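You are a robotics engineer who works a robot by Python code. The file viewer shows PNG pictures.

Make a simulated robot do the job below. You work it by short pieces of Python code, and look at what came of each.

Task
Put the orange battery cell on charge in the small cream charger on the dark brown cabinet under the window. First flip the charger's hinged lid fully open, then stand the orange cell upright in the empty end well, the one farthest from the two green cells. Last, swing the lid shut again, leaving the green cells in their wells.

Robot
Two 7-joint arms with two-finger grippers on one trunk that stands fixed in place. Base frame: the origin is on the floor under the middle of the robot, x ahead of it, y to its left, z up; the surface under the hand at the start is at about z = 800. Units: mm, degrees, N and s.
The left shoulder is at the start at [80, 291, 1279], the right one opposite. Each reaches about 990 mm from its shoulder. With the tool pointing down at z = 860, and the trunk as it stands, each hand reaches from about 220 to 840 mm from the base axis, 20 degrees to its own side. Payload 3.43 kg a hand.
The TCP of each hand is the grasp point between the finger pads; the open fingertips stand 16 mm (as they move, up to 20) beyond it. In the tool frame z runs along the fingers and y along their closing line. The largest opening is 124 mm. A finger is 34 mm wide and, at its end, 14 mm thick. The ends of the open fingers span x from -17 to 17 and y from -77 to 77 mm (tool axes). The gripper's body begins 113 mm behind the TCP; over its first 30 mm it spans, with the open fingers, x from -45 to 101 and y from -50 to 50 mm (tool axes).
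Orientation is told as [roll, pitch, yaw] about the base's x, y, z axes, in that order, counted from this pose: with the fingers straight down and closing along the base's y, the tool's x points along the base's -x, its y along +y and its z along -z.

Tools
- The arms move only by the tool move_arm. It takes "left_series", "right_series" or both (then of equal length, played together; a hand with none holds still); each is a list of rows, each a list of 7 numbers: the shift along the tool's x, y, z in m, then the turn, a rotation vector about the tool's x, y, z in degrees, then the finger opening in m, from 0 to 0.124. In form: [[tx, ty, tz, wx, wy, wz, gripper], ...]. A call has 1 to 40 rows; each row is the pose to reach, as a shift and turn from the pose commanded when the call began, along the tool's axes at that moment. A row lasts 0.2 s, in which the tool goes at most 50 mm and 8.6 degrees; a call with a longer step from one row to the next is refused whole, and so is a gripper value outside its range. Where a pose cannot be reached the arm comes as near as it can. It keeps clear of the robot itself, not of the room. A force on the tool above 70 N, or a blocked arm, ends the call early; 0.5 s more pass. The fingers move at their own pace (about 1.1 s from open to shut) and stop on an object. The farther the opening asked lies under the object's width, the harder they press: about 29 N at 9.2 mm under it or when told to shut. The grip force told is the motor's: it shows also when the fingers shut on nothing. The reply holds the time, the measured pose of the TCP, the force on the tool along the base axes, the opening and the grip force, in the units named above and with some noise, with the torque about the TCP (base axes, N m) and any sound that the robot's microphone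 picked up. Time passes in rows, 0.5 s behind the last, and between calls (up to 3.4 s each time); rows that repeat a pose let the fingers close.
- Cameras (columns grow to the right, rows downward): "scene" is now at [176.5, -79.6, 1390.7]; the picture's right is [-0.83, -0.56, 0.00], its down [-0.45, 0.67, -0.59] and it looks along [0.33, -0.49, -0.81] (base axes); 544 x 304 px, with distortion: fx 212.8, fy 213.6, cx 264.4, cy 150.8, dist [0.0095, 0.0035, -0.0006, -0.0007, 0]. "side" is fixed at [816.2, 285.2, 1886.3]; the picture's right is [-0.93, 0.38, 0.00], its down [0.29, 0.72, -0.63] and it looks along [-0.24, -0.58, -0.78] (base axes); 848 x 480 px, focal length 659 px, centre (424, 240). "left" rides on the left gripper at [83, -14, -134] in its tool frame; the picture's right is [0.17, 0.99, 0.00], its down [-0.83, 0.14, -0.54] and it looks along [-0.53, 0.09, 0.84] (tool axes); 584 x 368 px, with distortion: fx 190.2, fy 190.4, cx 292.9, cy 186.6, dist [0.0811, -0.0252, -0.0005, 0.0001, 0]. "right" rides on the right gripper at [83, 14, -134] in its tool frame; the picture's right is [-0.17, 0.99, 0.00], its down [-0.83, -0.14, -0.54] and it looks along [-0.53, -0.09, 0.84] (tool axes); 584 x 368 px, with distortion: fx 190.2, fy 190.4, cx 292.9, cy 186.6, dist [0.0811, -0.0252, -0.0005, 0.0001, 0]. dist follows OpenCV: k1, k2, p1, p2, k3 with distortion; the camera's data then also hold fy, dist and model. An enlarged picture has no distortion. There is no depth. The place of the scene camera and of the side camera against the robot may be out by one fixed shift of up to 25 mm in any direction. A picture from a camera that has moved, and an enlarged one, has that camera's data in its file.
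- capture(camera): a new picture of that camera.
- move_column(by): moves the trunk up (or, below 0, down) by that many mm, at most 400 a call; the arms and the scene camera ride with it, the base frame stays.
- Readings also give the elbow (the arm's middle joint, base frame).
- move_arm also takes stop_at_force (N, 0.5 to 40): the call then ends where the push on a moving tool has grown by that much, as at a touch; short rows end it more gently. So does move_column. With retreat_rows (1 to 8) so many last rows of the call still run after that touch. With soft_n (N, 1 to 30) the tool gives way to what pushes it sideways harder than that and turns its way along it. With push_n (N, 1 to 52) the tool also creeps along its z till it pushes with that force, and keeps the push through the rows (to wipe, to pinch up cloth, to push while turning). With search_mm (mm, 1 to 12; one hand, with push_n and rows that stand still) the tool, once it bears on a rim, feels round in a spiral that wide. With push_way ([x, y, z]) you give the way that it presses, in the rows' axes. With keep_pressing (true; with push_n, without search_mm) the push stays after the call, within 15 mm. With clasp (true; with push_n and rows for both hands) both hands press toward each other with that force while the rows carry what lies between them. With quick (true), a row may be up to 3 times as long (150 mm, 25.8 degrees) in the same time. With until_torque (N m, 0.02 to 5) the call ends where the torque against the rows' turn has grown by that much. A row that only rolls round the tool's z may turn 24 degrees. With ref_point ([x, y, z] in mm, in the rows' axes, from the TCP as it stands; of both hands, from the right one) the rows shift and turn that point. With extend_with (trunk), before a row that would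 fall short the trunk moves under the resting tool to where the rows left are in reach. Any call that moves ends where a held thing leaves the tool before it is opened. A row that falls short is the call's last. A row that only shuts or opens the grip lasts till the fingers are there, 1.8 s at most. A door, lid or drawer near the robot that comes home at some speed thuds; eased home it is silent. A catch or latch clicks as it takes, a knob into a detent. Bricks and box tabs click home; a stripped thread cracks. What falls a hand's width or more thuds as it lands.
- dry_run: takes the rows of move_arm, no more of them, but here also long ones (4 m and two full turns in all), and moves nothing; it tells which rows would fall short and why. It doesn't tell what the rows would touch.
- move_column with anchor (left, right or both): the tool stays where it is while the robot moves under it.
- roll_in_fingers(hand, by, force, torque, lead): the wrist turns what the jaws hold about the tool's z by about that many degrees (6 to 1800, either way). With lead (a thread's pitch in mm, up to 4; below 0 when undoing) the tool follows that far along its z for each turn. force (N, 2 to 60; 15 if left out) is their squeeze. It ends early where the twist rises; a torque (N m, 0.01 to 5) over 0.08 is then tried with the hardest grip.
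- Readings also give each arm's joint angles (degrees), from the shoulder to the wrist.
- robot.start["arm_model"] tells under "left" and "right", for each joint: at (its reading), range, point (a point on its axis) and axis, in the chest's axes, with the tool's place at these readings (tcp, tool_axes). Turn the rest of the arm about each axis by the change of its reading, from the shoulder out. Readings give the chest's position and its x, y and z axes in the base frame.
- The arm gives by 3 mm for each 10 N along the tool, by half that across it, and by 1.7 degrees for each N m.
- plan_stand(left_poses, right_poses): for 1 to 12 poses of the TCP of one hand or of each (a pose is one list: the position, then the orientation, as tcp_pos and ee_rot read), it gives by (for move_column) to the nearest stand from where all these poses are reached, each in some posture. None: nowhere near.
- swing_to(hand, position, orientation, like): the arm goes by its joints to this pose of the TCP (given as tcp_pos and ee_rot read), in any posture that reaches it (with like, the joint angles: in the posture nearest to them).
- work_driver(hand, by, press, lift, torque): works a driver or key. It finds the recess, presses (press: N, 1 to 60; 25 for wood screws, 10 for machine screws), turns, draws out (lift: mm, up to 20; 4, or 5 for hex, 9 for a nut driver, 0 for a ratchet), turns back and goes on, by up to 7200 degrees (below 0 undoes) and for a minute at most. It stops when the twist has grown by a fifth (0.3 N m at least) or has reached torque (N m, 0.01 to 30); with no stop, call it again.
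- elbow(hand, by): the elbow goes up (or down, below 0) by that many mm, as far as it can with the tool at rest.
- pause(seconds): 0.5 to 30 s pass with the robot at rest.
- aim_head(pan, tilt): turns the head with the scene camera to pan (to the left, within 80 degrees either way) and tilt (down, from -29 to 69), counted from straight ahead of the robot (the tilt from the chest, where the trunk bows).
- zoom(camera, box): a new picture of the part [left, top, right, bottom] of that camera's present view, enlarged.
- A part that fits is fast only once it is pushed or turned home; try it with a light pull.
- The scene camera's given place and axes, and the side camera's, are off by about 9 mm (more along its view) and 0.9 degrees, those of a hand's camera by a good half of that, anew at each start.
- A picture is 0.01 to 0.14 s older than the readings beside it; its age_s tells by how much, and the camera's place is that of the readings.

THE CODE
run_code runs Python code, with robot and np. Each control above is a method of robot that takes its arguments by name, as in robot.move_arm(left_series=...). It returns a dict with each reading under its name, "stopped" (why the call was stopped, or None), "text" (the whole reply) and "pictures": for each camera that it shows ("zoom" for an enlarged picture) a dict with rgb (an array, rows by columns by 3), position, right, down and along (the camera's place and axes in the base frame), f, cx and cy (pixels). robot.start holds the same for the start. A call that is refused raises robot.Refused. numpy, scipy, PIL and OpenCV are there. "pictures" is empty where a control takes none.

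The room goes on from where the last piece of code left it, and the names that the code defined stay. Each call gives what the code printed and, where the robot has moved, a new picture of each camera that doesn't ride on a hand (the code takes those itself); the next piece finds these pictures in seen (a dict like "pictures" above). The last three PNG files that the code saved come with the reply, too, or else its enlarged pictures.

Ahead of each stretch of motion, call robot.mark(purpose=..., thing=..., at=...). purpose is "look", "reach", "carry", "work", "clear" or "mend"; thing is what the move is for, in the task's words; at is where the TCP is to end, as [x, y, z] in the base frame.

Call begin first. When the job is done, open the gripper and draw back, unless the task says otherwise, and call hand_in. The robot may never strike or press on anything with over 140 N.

Request:
begin()

```text
The code runs in /workdir/runs/start0.
time: 0.0
left_tcp_pos: [566.1, -17.0, 1129.7]
left_ee_rot: [0.0, 0.0, 0.0]
left_ft_force: [-0.4, 0.6, 0.3]
left_wrist_torque: [0.01, 0.01, -0.01]
left_width: 124.1
left_gripper_force: 0.2
left_joint angles: [146.7, -4.7, -103.3, 73.2, -83.6, 31.2, 166.3]
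left_elbow: [421.1, 229.3, 1452.9]
right_tcp_pos: [482.0, -522.3, 1148.1]
right_ee_rot: [-0.1, -0.1, -0.1]
right_ft_force: [0.1, -0.4, 0.6]
right_wrist_torque: [-0.01, 0.0, 0.01]
right_width: 124.2
right_gripper_force: 0.1
right_joint angles: [5.8, 127.6, 24.8, 104.8, -77.2, 32.2, 124.2]
right_elbow: [204.4, -589.0, 1496.0]
trunk travel left (down, up): [-435.0, 156.0]
chest position: [63.0, -0.7, 1288.4]
chest axes: [[0.8777, 0.0, -0.4792], [0.0, 1.0, 0.0], [0.4792, 0.0, 0.8777]]
head pan, tilt: [-56.2, 53.7]
at 0 s; pictures: scene, side
```

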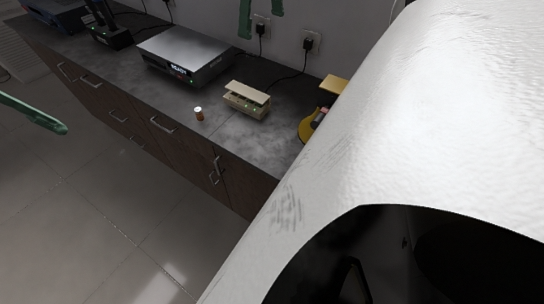

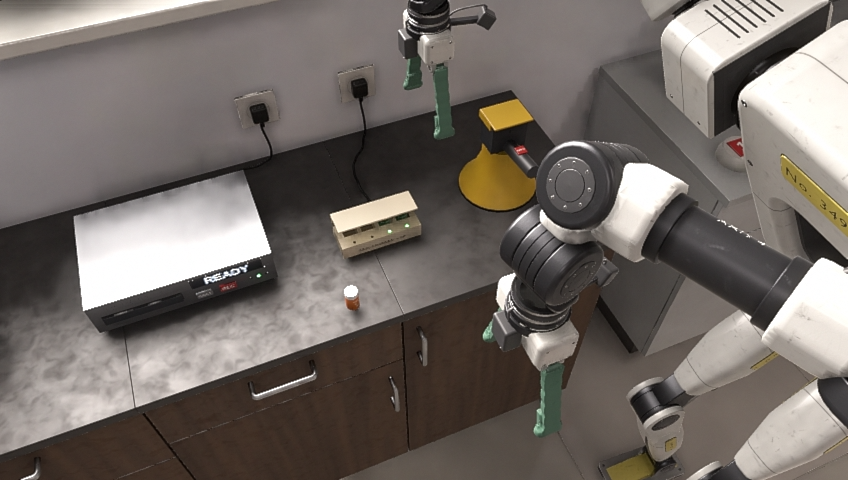

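```python
from PIL import Image
print(robot.start.keys())
for k,v in robot.start['pictures'].items():
    print(k,{a:b for a,b in v.items() if a!='rgb'})
print(robot.start['arm_model'])
z1=robot.zoom(camera='side',box=[310,175,450,275])
z2=robot.zoom(camera='scene',box=[185,65,285,135])
r=robot.capture(camera='right')
print(z1['text'])
Image.fromarray(z1['pictures']['zoom']['rgb']).save('z1.png')
Image.fromarray(z2['pictures']['zoom']['rgb']).save('z2.png')
Image.fromarray(r['pictures']['right']['rgb']).save('r.png')
for p in (z1['pictures']['zoom'],z2['pictures']['zoom'],r['pictures']['right']):
    print({a:b for a,b in p.items() if a!='rgb'},p['rgb'].shape)
```

```text
dict_keys(['stopped', 'text', 'time', 'left_tcp_pos', 'left_ee_rot', 'left_ft_force', 'left_wrist_torque', 'left_width', 'left_gripper_force', 'left_joint angles', 'left_elbow', 'right_tcp_pos', 'right_ee_rot', 'right_ft_force', 'right_wrist_torque', 'right_width', 'right_gripper_force', 'right_joint angles', 'right_elbow', 'trunk travel left (down, up)', 'chest position', 'chest axes', 'head pan, tilt', 'pictures', 'arm_model'])
scene {'position': array([ 176.5,  -79.6, 1390.7]), 'right': array([-0.8307, -0.5568,  0.    ]), 'down': array([-0.4488,  0.6695, -0.5919]), 'along': array([ 0.3295, -0.4917, -0.806 ]), 'f': 212.8, 'cx': 264.4, 'cy': 150.8, 'fy': 213.6, 'dist': array([ 0.0095,  0.0035, -0.0006, -0.0007,  0.    ]), 'model': 'radial', 'age_s': 0.072}
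right {'position': array([ 396.9, -508.1, 1280.9]), 'right': array([1.647e-01, 9.864e-01, 3.000e-04]), 'down': array([ 0.8302, -0.1388,  0.5399]), 'along': array([ 0.5326, -0.0887, -0.8418]), 'f': 190.2, 'cx': 292.9, 'cy': 186.6, 'fy': 190.4, 'dist': array([ 0.0811, -0.0252, -0.0005,  0.0001,  0.    ]), 'model': 'radial', 'age_s': 0.071}
left {'position': array([ 483. ,  -30.7, 1262.5]), 'right': array([-1.657e-01,  9.862e-01, -7.000e-04]), 'down': array([0.8301, 0.1399, 0.5398]), 'along': array([ 0.5324,  0.0889, -0.8417]), 'f': 190.2, 'cx': 292.9, 'cy': 186.6, 'fy': 190.4, 'dist': array([ 0.0811, -0.0252, -0.0005,  0.0001,  0.    ]), 'model': 'radial', 'age_s': 0.077}
side {'position': array([ 816.2,  285.2, 1886.3]), 'right': array([-0.9259,  0.3778,  0.    ]), 'down': array([ 0.2938,  0.7199, -0.6288]), 'along': array([-0.2376, -0.5822, -0.7776]), 'f': 659.4, 'cx': 424.0, 'cy': 240.0, 'age_s': 0.086}
{'left': {'at': [146.71, -4.7, -103.27, 73.19, -83.65, 31.22, 166.35], 'range': [[-66.0, 170.0], [-23.0, 147.0], [-147.0, 147.0], [2.0, 144.0], [-84.0, 84.0], [-115.0, 115.0], [-172.0, 172.0]], 'point': [[20.0, 216.0, 0.0], [20.0, 291.0, 0.0], [83.1, 281.5, 96.2], [235.2, 228.3, 314.4], [333.1, -27.0, 357.3], [401.5, -17.2, 316.5], [427.9, -17.2, 268.2]], 'axis': [[0.0, -1.0, 0.0], [-0.8359, 0.0, 0.5488], [-0.547, 0.0819, -0.8331], [0.8239, 0.2288, -0.5184], [-0.4808, -0.202, -0.8533], [-0.207, 0.9717, -0.1135], [-0.4795, 0.0003, 0.8776]], 'slides': [False, False, False, False, False, False, False], 'tcp': [519.0, -17.3, 101.5], 'tool_axes': [[-0.8776, 0.0, -0.4795], [0.0002, 1.0, -0.0003], [0.4795, -0.0003, -0.8776]]}, 'right': {'at': [5.83, 127.61, 24.82, 104.77, -77.21, 32.17, 124.17], 'range': [[-66.0, 170.0], [-23.0, 147.0], [-147.0, 147.0], [2.0, 144.0], [-84.0, 84.0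], [-115.0, 115.0], [-172.0, 172.0]], 'point': [[20.0, -216.1, 0.0], [20.0, -291.0, 0.0], [12.8, -382.4, 70.1], [24.1, -587.6, 247.2], [264.7, -486.4, 339.4], [318.3, -521.8, 291.3], [344.7, -521.8, 243.0]], 'axis': [[0.0, -1.0, 0.0], [-0.9948, 0.0, -0.1015], [-0.062, -0.7921, 0.6072], [-0.4906, 0.554, 0.6726], [0.1616, -0.7007, 0.6949], [0.7265, 0.5611, 0.3968], [0.4794, 0.0, -0.8776]], 'slides': [False, False, False, False, False, False, False], 'tcp': [435.7, -521.8, 76.3], 'tool_axes': [[-0.8776, 0.0006, -0.4794], [0.0006, 1.0, 0.0003], [0.4794, 0.0, -0.8776]]}}
4.80 times; it has an f, cx and cy of its own
{'position': array([ 816.2,  285.2, 1886.3]), 'right': array([-0.9259,  0.3778,  0.    ]), 'down': array([ 0.2938,  0.7199, -0.6288]), 'along': array([-0.2376, -0.5822, -0.7776]), 'f': 3165.1, 'cx': 635.2, 'cy': 312.0, 'age_s': 0.086} (480, 848, 3)
{'position': array([ 176.5,  -79.6, 1390.7]), 'right': array([-0.8307, -0.5568,  0.    ]), 'down': array([-0.4488,  0.6695, -0.5919]), 'along': array([ 0.3295, -0.4917, -0.806 ]), 'f': 939.3, 'cx': 401.2, 'cy': 376.4, 'age_s': 0.072} (307, 544, 3)
{'position': array([ 396.9, -508.1, 1280.9]), 'right': array([1.647e-01, 9.864e-01, 3.000e-04]), 'down': array([ 0.8302, -0.1388,  0.5399]), 'along': array([ 0.5326, -0.0887, -0.8418]), 'f': 190.2, 'cx': 292.9, 'cy': 186.6, 'fy': 190.4, 'dist': array([ 0.0811, -0.0252, -0.0005,  0.0001,  0.    ]), 'model': 'radial', 'age_s': 0.071} (368, 584, 3)
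at 0 s; pictures: z1.png, z2.png, r.png
```

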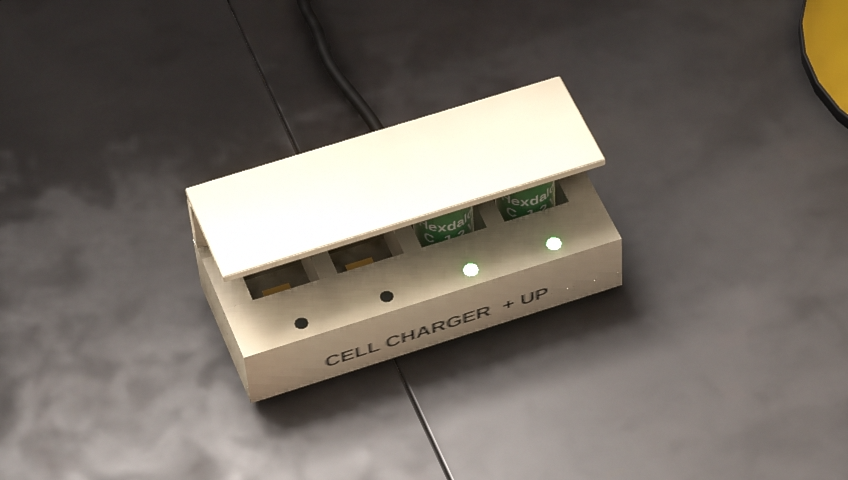

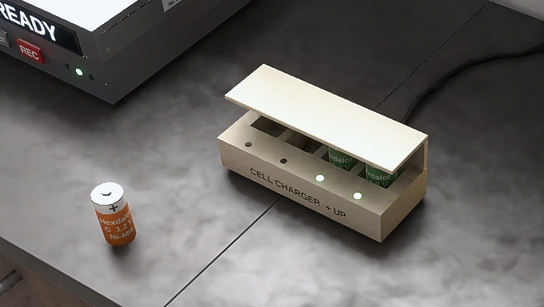

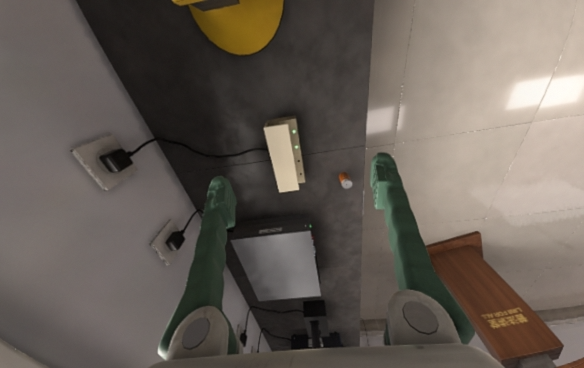

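```python
def Z(cam,box,name,scale=1):
    z=robot.zoom(camera=cam,box=box)['pictures']['zoom']
    im=Image.fromarray(z['rgb'])
    if scale!=1: im=im.resize((int(im.width*scale),int(im.height*scale)),Image.LANCZOS)
    im.save(name+'.png')
    print(name,{a:b for a,b in z.items() if a!='rgb'},z['rgb'].shape)
    return z
zs=z1['pictures']['zoom']
zc=Z('scene',[205,72,295,123],'zc',2)
zr=Z('right',[240,108,375,198],'zr',2)
zs2=Z('side',[290,230,432,320],'zs2')
```

```text
zc {'position': array([ 176.5,  -79.6, 1390.7]), 'right': array([-0.8307, -0.5568,  0.    ]), 'down': array([-0.4488,  0.6695, -0.5919]), 'along': array([ 0.3295, -0.4917, -0.806 ]), 'f': 1287.6, 'cx': 358.8, 'cy': 474.2, 'age_s': 0.072} (307, 544, 3)
zr {'position': array([ 396.9, -508.1, 1280.9]), 'right': array([1.647e-01, 9.864e-01, 3.000e-04]), 'down': array([ 0.8302, -0.1388,  0.5399]), 'along': array([ 0.5326, -0.0887, -0.8418]), 'f': 797.3, 'cx': 232.4, 'cy': 324.6, 'age_s': 0.071} (372, 584, 3)
zs2 {'position': array([ 816.2,  285.2, 1886.3]), 'right': array([-0.9259,  0.3778,  0.    ]), 'down': array([ 0.2938,  0.7199, -0.6288]), 'along': array([-0.2376, -0.5822, -0.7776]), 'f': 3516.8, 'cx': 760.0, 'cy': 53.3, 'age_s': 0.086} (480, 848, 3)
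at 0 s; pictures: zc.png, zr.png, zs2.png
```

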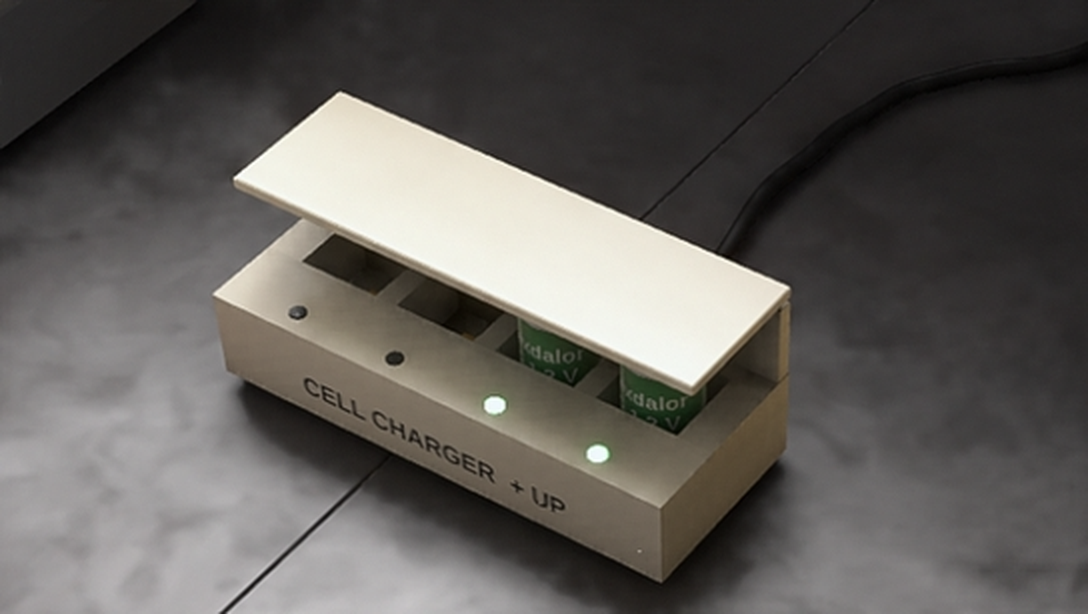

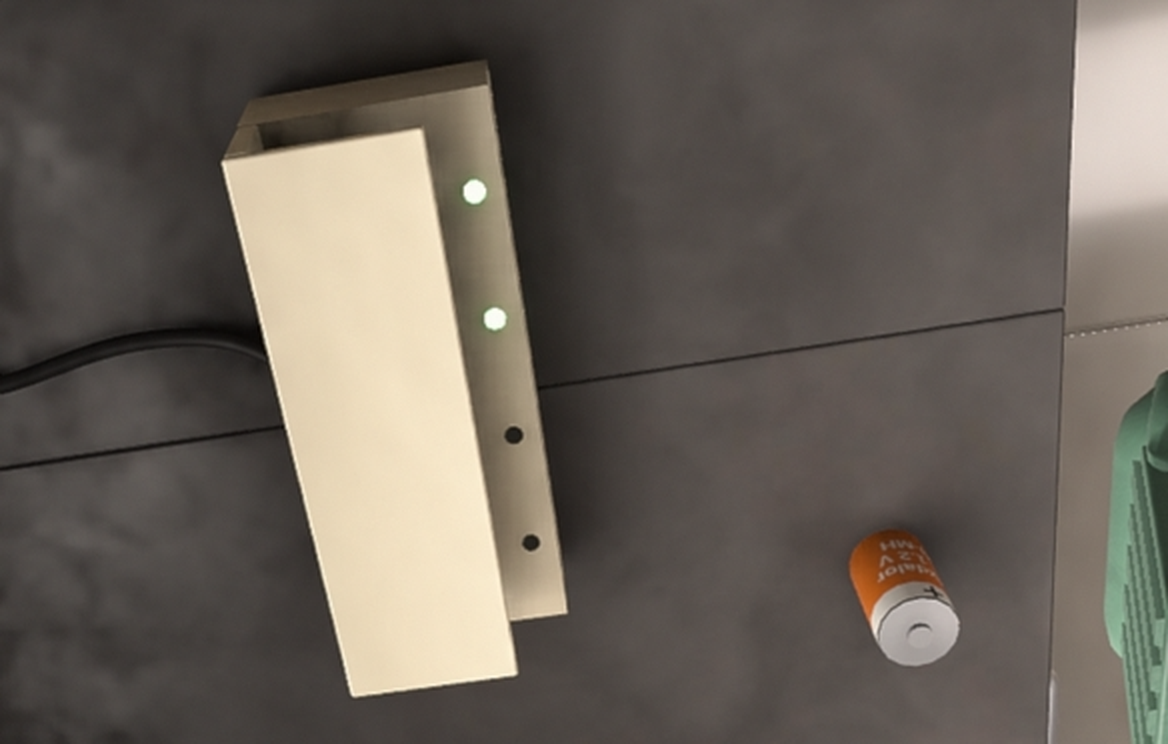

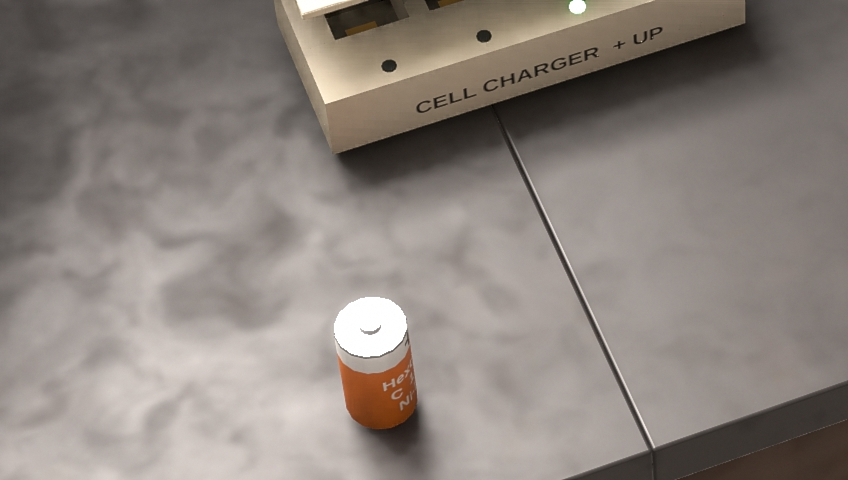

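```python
np.set_printoptions(precision=1,suppress=True)
def ray(p,uv,s=1):
    u=(uv[0]+0.5)/s-0.5; v=(uv[1]+0.5)/s-0.5
    d=p['along']+p['right']*(u-p['cx'])/p['f']+p['down']*(v-p['cy'])/p.get('fy',p['f'])
    return np.array(p['position'],float),d/np.linalg.norm(d)
def tri(rays):
    A=np.zeros((3,3));b=np.zeros(3)
    for o,d in rays:
        M=np.eye(3)-np.outer(d,d);A+=M;b+=M@o
    X=np.linalg.solve(A,b)
    return X,[round(float(np.linalg.norm(np.cross(X-o,d))),1) for o,d in rays]
def onz(r,z):
    o,d=r;return o+d*(z-o[2])/d[2]
def proj(p,X,s=1):
    d=np.array(X,float)-p['position'];zz=d@p['along']
    return np.array([((d@p['right'])/zz*p['f']+p['cx']+.5)*s-.5,((d@p['down'])/zz*p.get('fy',p['f'])+p['cy']+.5)*s-.5])
F={'A':((225,276),(234,180),(517,675)),'B':((186,189),(339,92),(353,696)),'C':((559,76),(791,287),(222,161)),'D':((605,160),(693,387),(423,128)),
'E':((244,358),(213,294),(567,612)),'F':((622,238),(662,507),(490,84)),'H':((621,285),(661,583),(486,60)),
'L1':((301,323),(297,312),(531,542)),'L2':((387,296),(394,358),(513,435)),'L3':((471,270),(494,405),(494,318)),'L4':((553,244),(597,453),(474,191))}
obs={k:[(zs,v[0],1),(zc,v[1],2),(zr,v[2],2)] for k,v in F.items()}
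obs['cell']=[(zs2,(371,325),1),(z2['pictures']['zoom'],(106,191.5),1),(zr,(919,636),2)]
for k,v in obs.items():
    R=[ray(*a) for a in v]
    print(k,*tri(R),'| side+right',tri([R[0],R[2]])[0],'scene+right',tri(R[1:])[0],'side+scene',tri(R[:2])[0])
```

```text
A [ 658.3 -536.9  895.7] [2.3, 4.3, 5.7] | side+right [ 658.1 -537.9  890.4] scene+right [ 651.4 -533.7  903. ] side+scene [ 660.8 -537.   898. ]
B [ 658.4 -586.8  896.4] [3.3, 4.9, 7.0] | side+right [ 658.6 -588.1  890.1] scene+right [ 647.8 -580.4  907.7] side+scene [ 661.5 -588.3  898.2]
C [ 493.4 -585.2  900.5] [2.7, 3.4, 2.9] | side+right [ 494.5 -584.   899.4] scene+right [ 489.4 -581.6  907.3] side+scene [ 494.3 -590.6  896.6]
D [ 493.5 -535.7  899. ] [2.0, 2.8, 1.6] | side+right [ 494.3 -534.8  897.5] scene+right [ 490.9 -534.2  903.8] side+scene [ 494.  -538.9  896.4]
E [ 659.3 -520.2  862.9] [2.3, 4.5, 5.5] | side+right [ 659.  -521.1  857.1] scene+right [ 652.6 -517.7  870.7] side+scene [ 661.6 -520.   865.3]
F [ 493.2 -519.1  866.6] [1.6, 2.6, 1.3] | side+right [ 494.  -518.1  865.6] scene+right [ 491.3 -518.2  870.6] side+scene [ 493.4 -521.8  864.1]
H [ 494.  -519.5  835. ] [1.3, 2.1, 1.0] | side+right [ 494.7 -518.7  834.1] scene+right [ 492.7 -519.   838.2] side+scene [ 494.1 -521.5  833. ]
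L1 [ 631.9 -527.7  864.1] [2.3, 3.9, 5.1] | side+right [ 631.6 -528.5  858.8] scene+right [ 625.9 -525.1  871.6] side+scene [ 634.3 -527.9  865.8]
L2 [ 594.6 -527.6  864.9] [2.1, 3.0, 3.8] | side+right [ 594.4 -528.1  860.6] scene+right [ 590.  -525.5  871.3] side+scene [ 596.5 -528.1  865.6]
L3 [ 557.6 -527.4  865.4] [2.0, 2.5, 2.7] | side+right [ 557.6 -527.6  861.9] scene+right [ 553.9 -525.7  871.2] side+scene [ 559.  -528.5  865.2]
L4 [ 520.8 -527.3  866. ] [1.9, 2.3, 1.7] | side+right [ 521.2 -526.9  863.7] scene+right [ 518.1 -525.9  871.1] side+scene [ 521.8 -529.3  864.6]
cell [ 678.1 -413.3  873.7] [1.6, 5.3, 5.0] | side+right [ 676.9 -414.4  868.1] scene+right [ 676.4 -413.7  876.2] side+scene [ 679.  -410.   879.2]
at 0 s; pictures: none, as the robot has not moved
```

```python
zf1=Z('side',[340,40,520,150],'zf1',1.5)
zf2=Z('side',[430,310,640,445],'zf2',1.5)
zh=Z('scene',[245,85,285,122],'zh',2)
```

```text
zf1 {'position': array([ 816.2,  285.2, 1886.3]), 'right': array([-0.9,  0.4,  0. ]), 'down': array([ 0.3,  0.7, -0.6]), 'along': array([-0.2, -0.6, -0.8]), 'f': 2877.4, 'cx': 397.8, 'cy': 872.7, 'age_s': 0.086} (480, 848, 3)
zf2 {'position': array([ 816.2,  285.2, 1886.3]), 'right': array([-0.9,  0.4,  0. ]), 'down': array([ 0.3,  0.7, -0.6]), 'along': array([-0.2, -0.6, -0.8]), 'f': 2344.5, 'cx': 29.3, 'cy': -248.9, 'age_s': 0.086} (480, 848, 3)
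zh {'position': array([ 176.5,  -79.6, 1390.7]), 'right': array([-0.8, -0.6,  0. ]), 'down': array([-0.4,  0.7, -0.6]), 'along': array([ 0.3, -0.5, -0.8]), 'f': 1775.4, 'cx': 266.9, 'cy': 546.1, 'age_s': 0.072} (307, 544, 3)
at 0 s; pictures: zf1.png, zf2.png, zh.png
```

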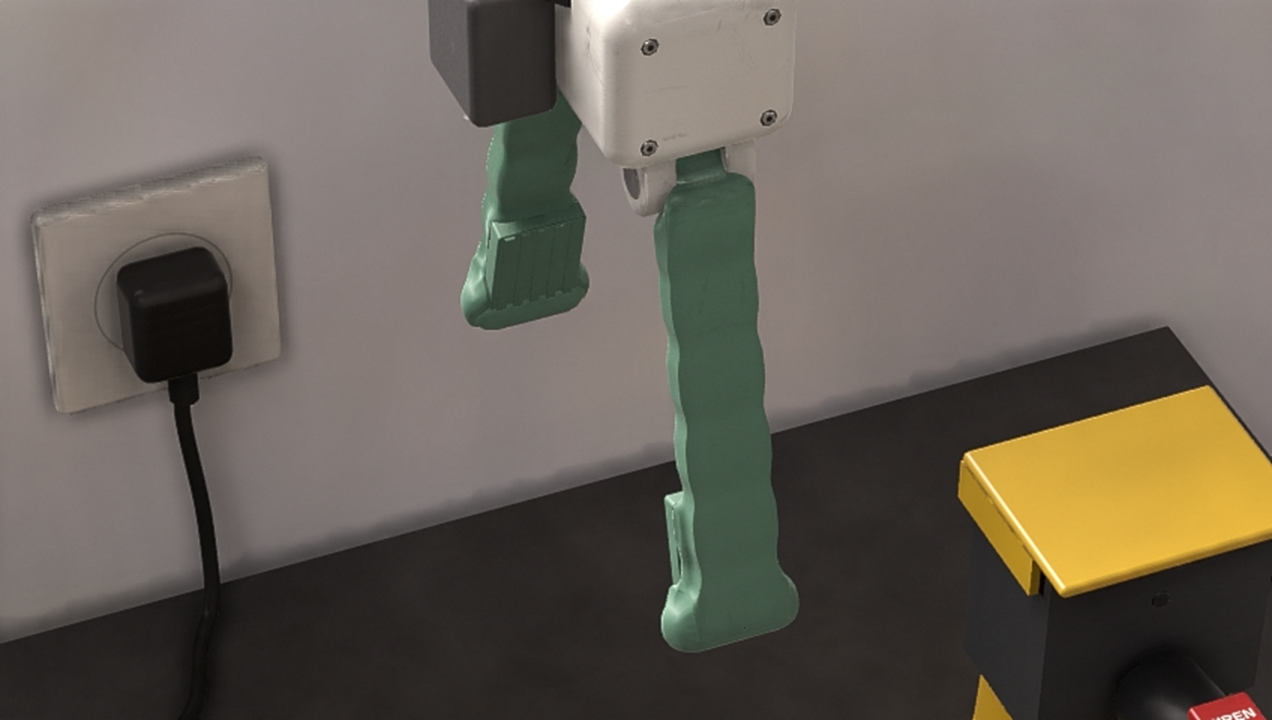

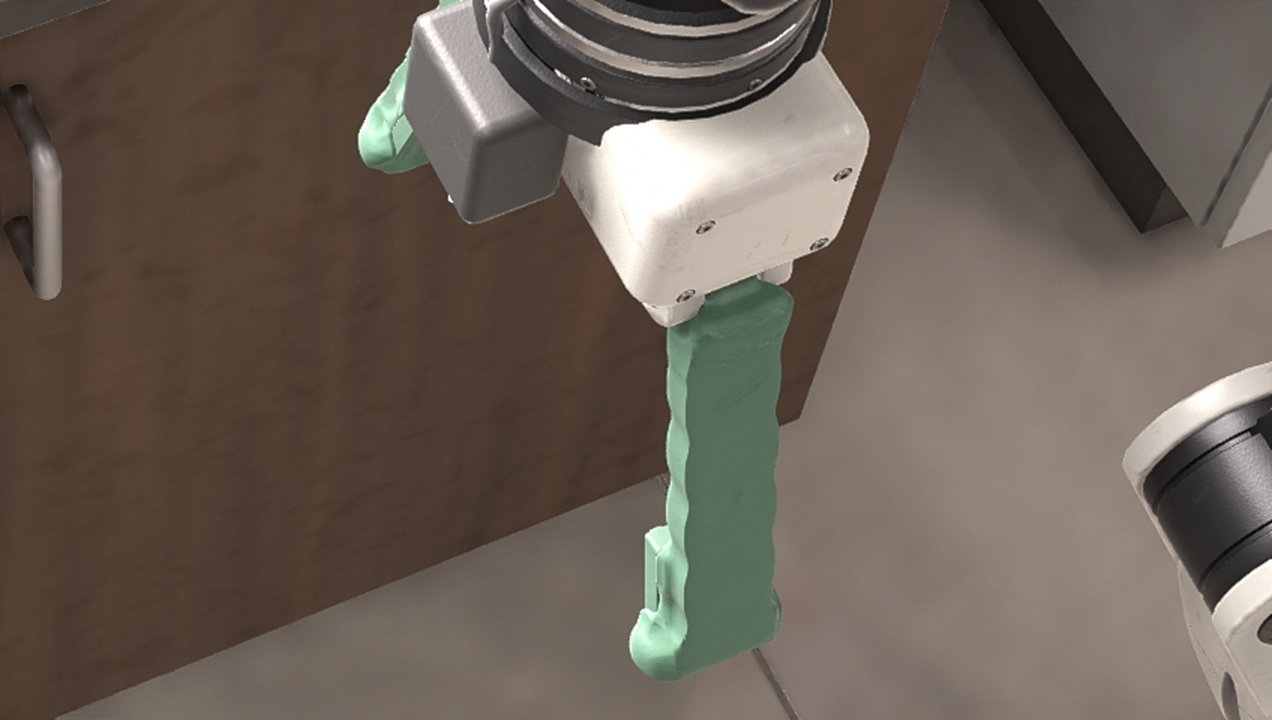

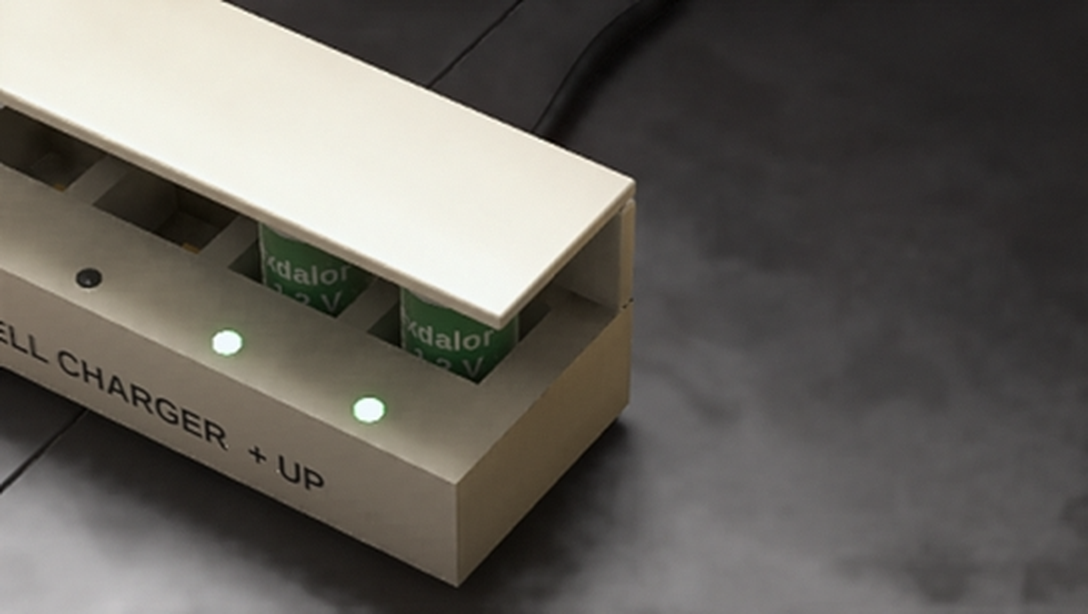

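```python
zf3=Z('right',[180,125,420,275],'zf3',2)
l=robot.capture(camera='left')['pictures']['left']
Image.fromarray(l['rgb']).resize((1168,736)).save('l.png')
zf4=Z('scene',[0,85,90,145],'zf4',2)
```

```text
zf3 {'position': array([ 396.9, -508.1, 1280.9]), 'right': array([0.2, 1. , 0. ]), 'down': array([ 0.8, -0.1,  0.5]), 'along': array([ 0.5, -0.1, -0.8]), 'f': 475.4, 'cx': 275.5, 'cy': 153.5, 'age_s': 0.071} (372, 584, 3)
zf4 {'position': array([ 176.5,  -79.6, 1390.7]), 'right': array([-0.8, -0.6,  0. ]), 'down': array([-0.4,  0.7, -0.6]), 'along': array([ 0.3, -0.5, -0.8]), 'f': 1102.1, 'cx': 1387.1, 'cy': 335.6, 'age_s': 0.072} (307, 544, 3)
at 0 s; pictures: zf3.png, l.png, zf4.png
```

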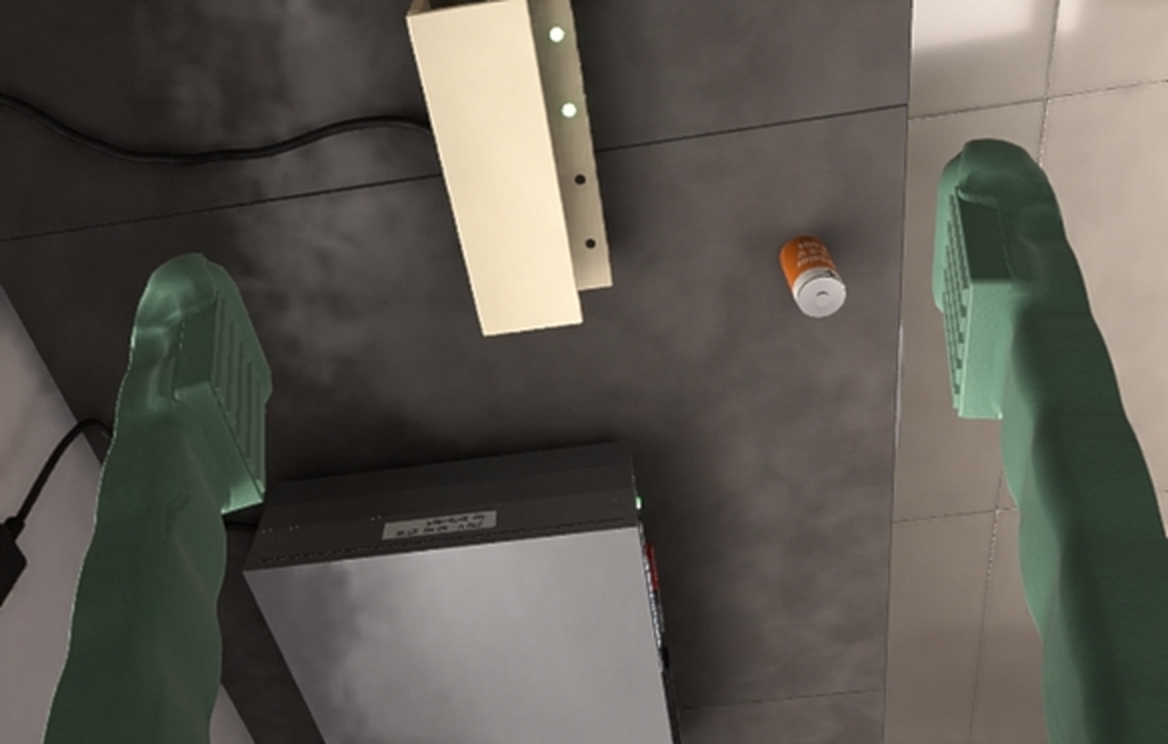

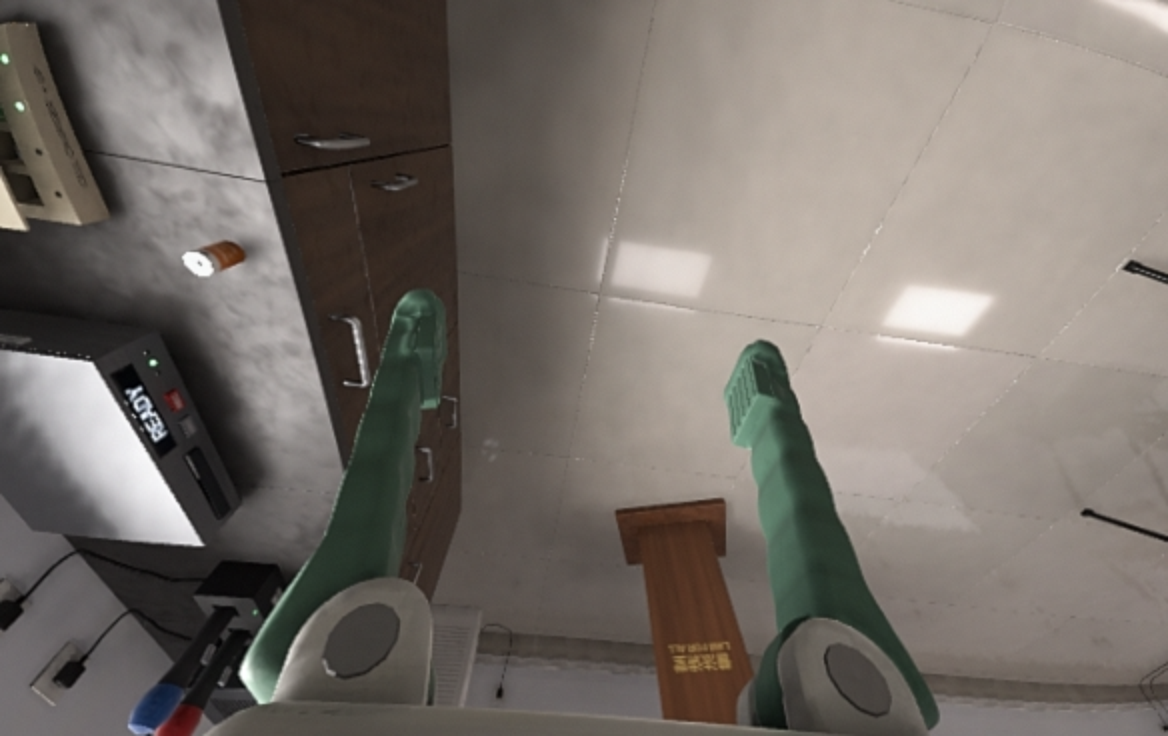

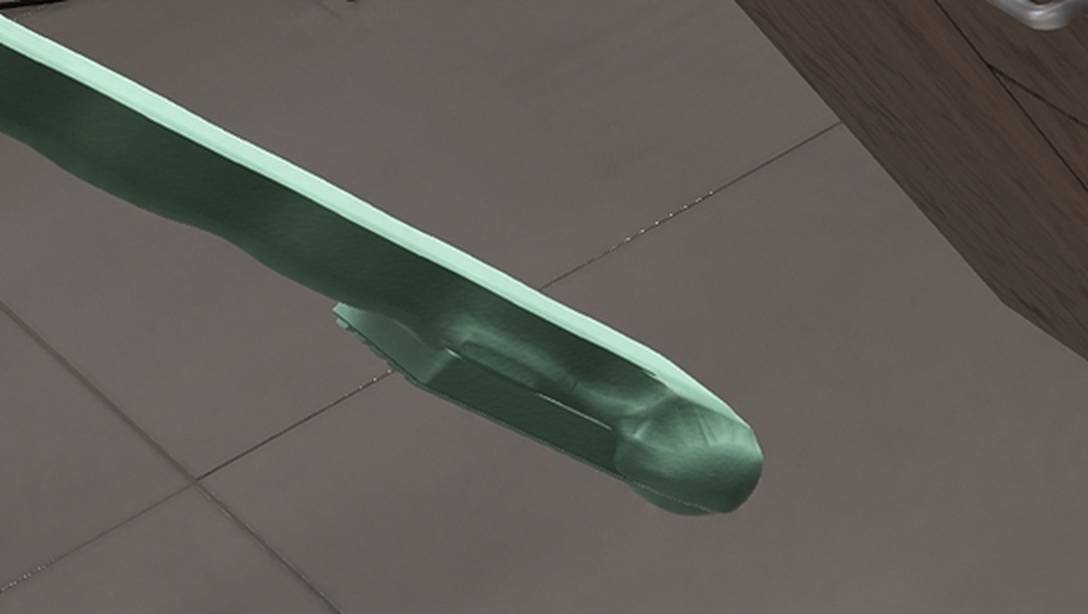

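```python
zl=Z('left',[0,0,140,150],'zl',2)
zl2=Z('left',[0,70,130,150],'zl2',2)
zc2=Z('scene',[175,98,225,128],'zc2',2)
```

```text
zl {'position': array([ 483. ,  -30.7, 1262.5]), 'right': array([-0.2,  1. , -0. ]), 'down': array([0.8, 0.1, 0.5]), 'along': array([ 0.5,  0.1, -0.8]), 'f': 453.2, 'cx': 762.4, 'cy': 453.8, 'age_s': 0.077} (372, 584, 3)
zl2 {'position': array([ 483. ,  -30.7, 1262.5]), 'right': array([-0.2,  1. , -0. ]), 'down': array([0.8, 0.1, 0.5]), 'along': array([ 0.5,  0.1, -0.8]), 'f': 880.5, 'cx': 1298.1, 'cy': 523.0, 'age_s': 0.077} (372, 584, 3)
zc2 {'position': array([ 176.5,  -79.6, 1390.7]), 'right': array([-0.8, -0.6,  0. ]), 'down': array([-0.4,  0.7, -0.6]), 'along': array([ 0.3, -0.5, -0.8]), 'f': 2189.2, 'cx': 932.9, 'cy': 540.2, 'age_s': 0.072} (307, 544, 3)
at 0 s; pictures: zl.png, zl2.png, zc2.png
```

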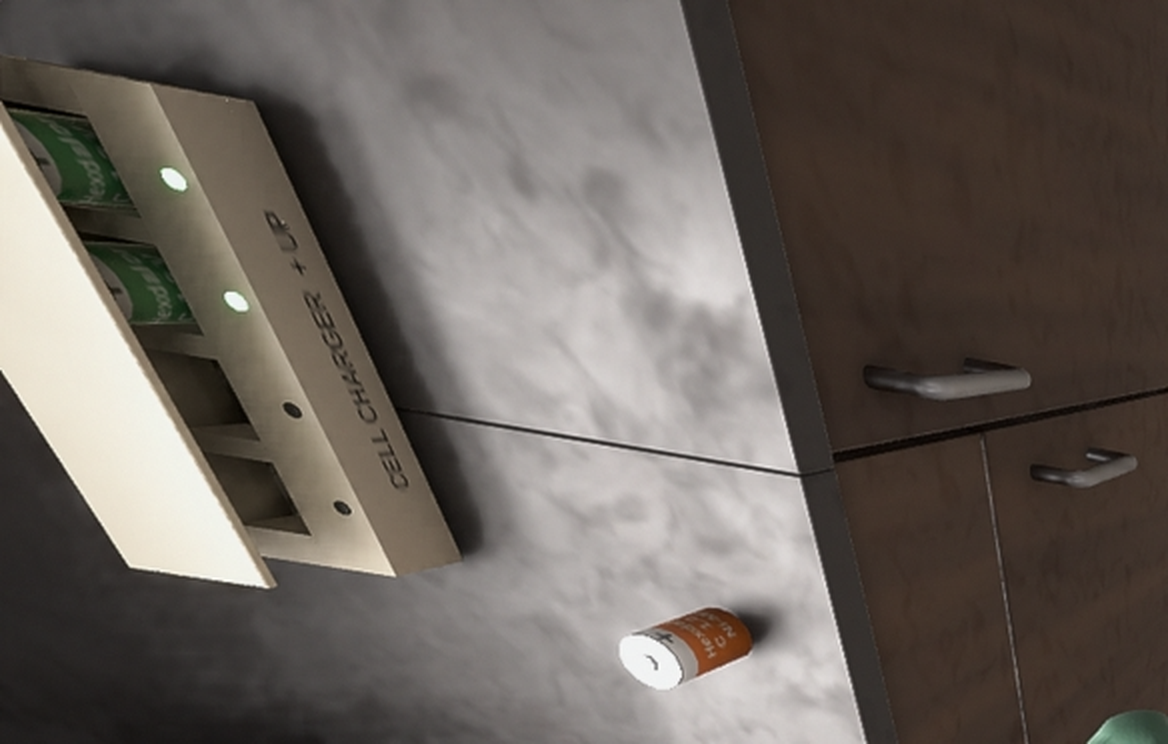

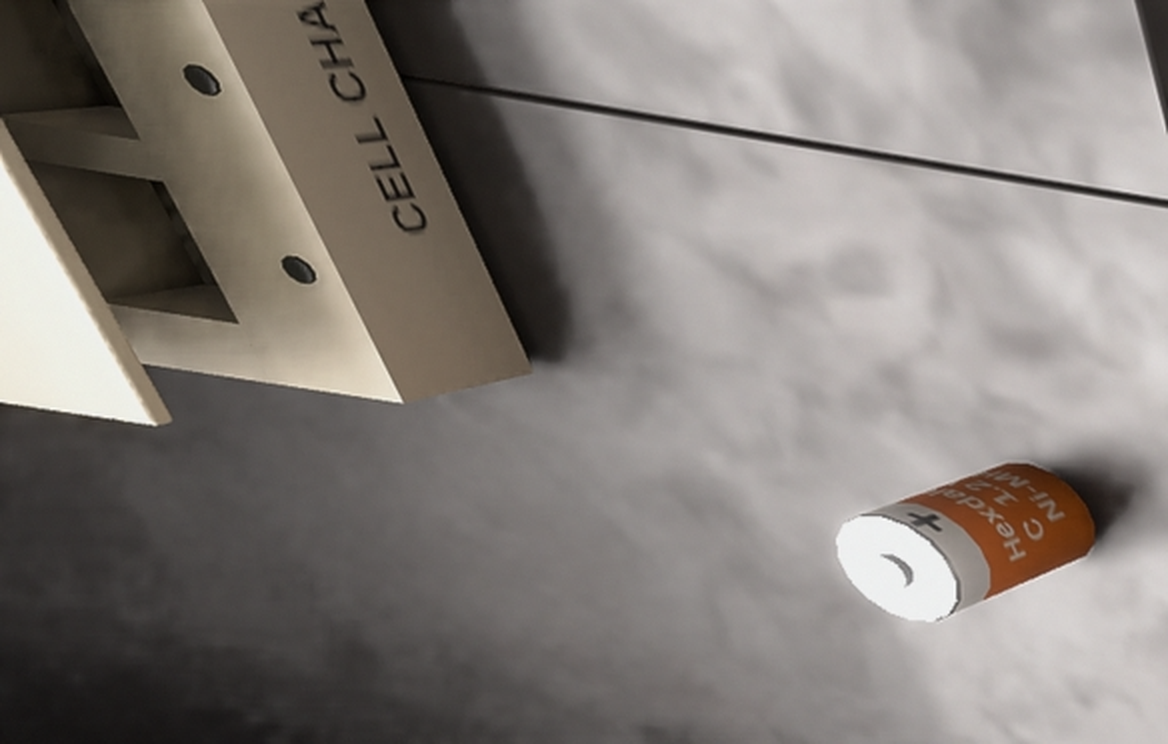

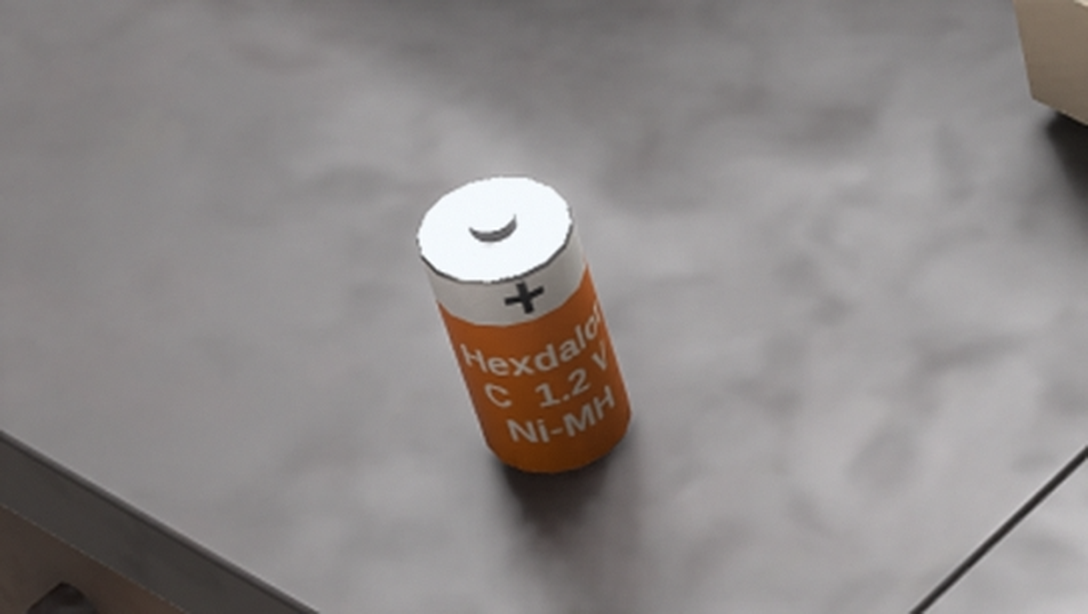

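```python
from scipy.optimize import least_squares
from scipy.spatial.transform import Rotation as Rot, Slerp
OB=[]  # (cam, pic, scale, name, uv)
def add(cam,p,s,d):
    for k,uv in d.items(): OB.append((cam,p,s,k,uv))
add('side',zs,1,{k:v[0] for k,v in F.items()}); add('side',zs,1,{'G':(252,402),'W1a':(252,301),'W1b':(319,280),'W2a':(337,273),'W2b':(404,253)})
add('scene',zc,2,{k:v[1] for k,v in F.items()}); add('scene',zc,2,{'G':(227,370),'W1a':(301,260),'W1b':(377,295),'W2a':(396,303),'K':(786,448)})
add('right',zr,2,{k:v[2] for k,v in F.items()})
add('left',zl,2,{'A':(269,588),'B':(129,567),'E':(395,576),'G':(462,560),'F':(149,83),'H':(254,100),'L1':(342,508),'L2':(292,410),'L3':(236,301),'L4':(173,179),'W1a':(311,535),'W1b':(272,462)})
add('side',zs2,1,{'cell':(371,327),'S':(653,449)});add('scene',zc2,2,{'cell':(495,229)});add('right',zr,2,{'cell':(917.5,631.5),'S':(1063,309)});add('left',zl2,2,{'cell':(897,567)});add('left',zl,2,{'S':(801,476)})
P0=dict(x0=576,y0=-520,zt=864,yaw=0,L=166,hb=32,yf=-16,yb=-66,hl=33,yl=-8,pitch=37,ww=29,wy=-37,cx=678,cy=-413,cz=874,sx=570,sy=-350,sz=825)
names=list(P0)
cams=['side','scene','right','left']
def model(q):
    L=q['L']/2;p=q['pitch'];w=q['ww']/2
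    m={'A':(L,q['yf'],q['hl']),'B':(L,q['yb'],q['hl']),'C':(-L,q['yb'],q['hl']),'D':(-L,q['yf'],q['hl']),'E':(L,0,0),'F':(-L,0,0),'G':(L,0,-q['hb']),'H':(-L,0,-q['hb']),'K':(-L,q['yb'],-q['hb'])}
    for i in range(4):
        xc=(1.5-i)*p
        m['L%d'%(i+1)]=(xc,q['yl'],0.5)
        m['W%d'%(i+1)]=(xc,q['wy'],0)
        for n,(a,b) in zip('abcd',[(1,1),(-1,1),(-1,-1),(1,-1)]): m['W%d%s'%(i+1,n)]=(xc+a*w,q['wy']+b*w,0)
    R=Rot.from_euler('z',q['yaw'],degrees=True).as_matrix()
    m={k:R@np.array(v,float)+[q['x0'],q['y0'],q['zt']] for k,v in m.items()}
    m['cell']=np.array([q['cx'],q['cy'],q['cz']]);m['S']=np.array([q['sx'],q['sy'],q['sz']])
    return m
def corr(p,e):
    R=np.array([p['right'],p['down'],p['along']]).T
    R2=R@Rot.from_rotvec(e[3:],degrees=True).as_matrix()
    o=dict(p);o['position']=p['position']+R@e[:3];o['right'],o['down'],o['along']=R2.T
    return o
SIG={'side':[10,10,14,.55,.55,.55],'scene':[7,7,9,.55,.55,.55],'right':[3,3,4,.3,.3,.3],'left':[3,3,4,.3,.3,.3]}
def BA(verbose=True):
    views=sorted({(c,)+tuple(np.round(p['position']/3)) for c,p,s,k,uv in OB if c!='side'})
    n=len(names)
    def unpack(x):
        return dict(zip(names,x[:n])),{c:x[n+6*i:n+6*i+6] for i,c in enumerate(cams)},{v:x[n+24+6*i:n+30+6*i] for i,v in enumerate(views)}
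    def res(x):
        q,E,V=unpack(x);m=model(q);r=[];cache={}
        for c,p,s,k,uv in OB:
            if id(p) not in cache: cache[id(p)]=corr(p,E[c]+V.get((c,)+tuple(np.round(p['position']/3)),0))
            r+=list((proj(cache[id(p)],m[k],s)-uv)/(0.8*s))
        for c in cams: r+=list(E[c]/SIG[c])
        for v in views: r+=list(V[v]/[.3,.3,.3,.07,.07,.07])
        return np.array(r)
    x0=np.r_[[P0[k] for k in names],np.zeros(24+6*len(views))]
    S=least_squares(res,x0,loss='soft_l1',f_scale=2)
    sd=np.sqrt(np.diag(np.linalg.inv(S.jac.T@S.jac)))
    q,E,V=unpack(S.x)
    if verbose:
        print({k:'%.1f±%.1f'%(q[k],s) for k,s in zip(names,sd)});print({c:np.round(e,2).tolist() for c,e in E.items()})
        rr=S.fun[:2*len(OB)].reshape(-1,2);print('rms',np.sqrt((rr**2).mean()),[(o[0],o[3],r) for o,r in zip(OB,rr) if np.abs(r).max()>2.5])
    return q,E
q,E=BA();M=model(q)
for k in ['A','B','C','D','W1','cell']:print(k,M[k])

R0=np.diag([-1.,1,-1])
def RM(rpy): return Rot.from_euler('xyz',rpy,degrees=True).as_matrix()@R0
def RPY(R): return Rot.from_matrix(R@R0.T).as_euler('xyz',degrees=True)
cmd={'p':np.array(robot.start['right_tcp_pos'],float),'R':RM([0,0,0]),'g':124.}
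def rows_of(poses):
    return [list(cmd['R'].T@(np.array(p)-cmd['p'])/1000)+list(Rot.from_matrix(cmd['R'].T@R).as_rotvec(degrees=True))+[min(g,124)/1000] for p,R,g in poses]
for roll in (-45,-60,-70):
    print(roll,robot.dry_run(right_series=rows_of([([600,-490,930],RM([roll,0,0]),40),([600,-535,895],RM([roll,0,0]),40),([600,-600,950],RM([0,0,0]),40),([678,-413,950],RM([0,0,-90]),60),([678,-413,870],RM([0,0,-90]),60),([632,-558,890],RM([0,0,-90]),60)]))['text'])
```

```text
{'x0': '580.0±3.3', 'y0': '-518.5±3.6', 'zt': '840.0±5.4', 'yaw': '0.2±0.2', 'L': '168.6±1.5', 'hb': '30.8±0.4', 'yf': '-17.3±0.3', 'yb': '-69.4±0.7', 'hl': '32.8±0.4', 'yl': '-8.0±0.2', 'pitch': '37.8±0.3', 'ww': '29.9±0.4', 'wy': '-43.0±0.5', 'cx': '682.0±3.7', 'cy': '-408.0±3.1', 'cz': '851.7±5.2', 'sx': '599.3±3.2', 'sy': '-351.2±2.9', 'sz': '805.6±5.7'}
{'side': [-3.79, 14.65, 5.38, -0.07, 0.12, 0.05], 'scene': [-6.56, 12.25, 15.38, -0.36, 0.22, -0.04], 'right': [-1.17, -1.04, -5.89, 0.1, 0.22, -0.36], 'left': [-1.07, 1.7, -0.7, -0.39, -0.02, 0.06]}
rms 0.5474272750142926 []
A [ 664.4 -535.4  872.7]
B [ 664.6 -587.5  872.7]
C [ 496.  -588.2  872.7]
D [ 495.8 -536.1  872.7]
W1 [ 637.  -561.2  840. ]
cell [ 682.  -408.   851.7]
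-45 right hand would fall short: row 1, 2, 4, 5, 6 (row 1: joint 2, 5 at its end (1 is at the shoulder); short by 66.0 mm and 13.0 degrees; another posture of the arm reaches the last pose; with extend_with the robot looks for a place from which the rows are in reach)
-60 right hand would fall short: row 1, 2, 3, 4, 5, 6 (row 1: joint 2, 5 at its end (1 is at the shoulder); short by 108.0 mm and 26.0 degrees; another posture of the arm reaches the last pose; with extend_with the robot looks for a place from which the rows are in reach)
-70 right hand would fall short: row 1, 2, 3, 4, 5, 6 (row 1: joint 2, 5 at its end (1 is at the shoulder); short by 127.0 mm and 36.0 degrees; another posture of the arm reaches the last pose; with extend_with the robot looks for a place from which the rows are in reach)
at 0 s; pictures: scene, side
```

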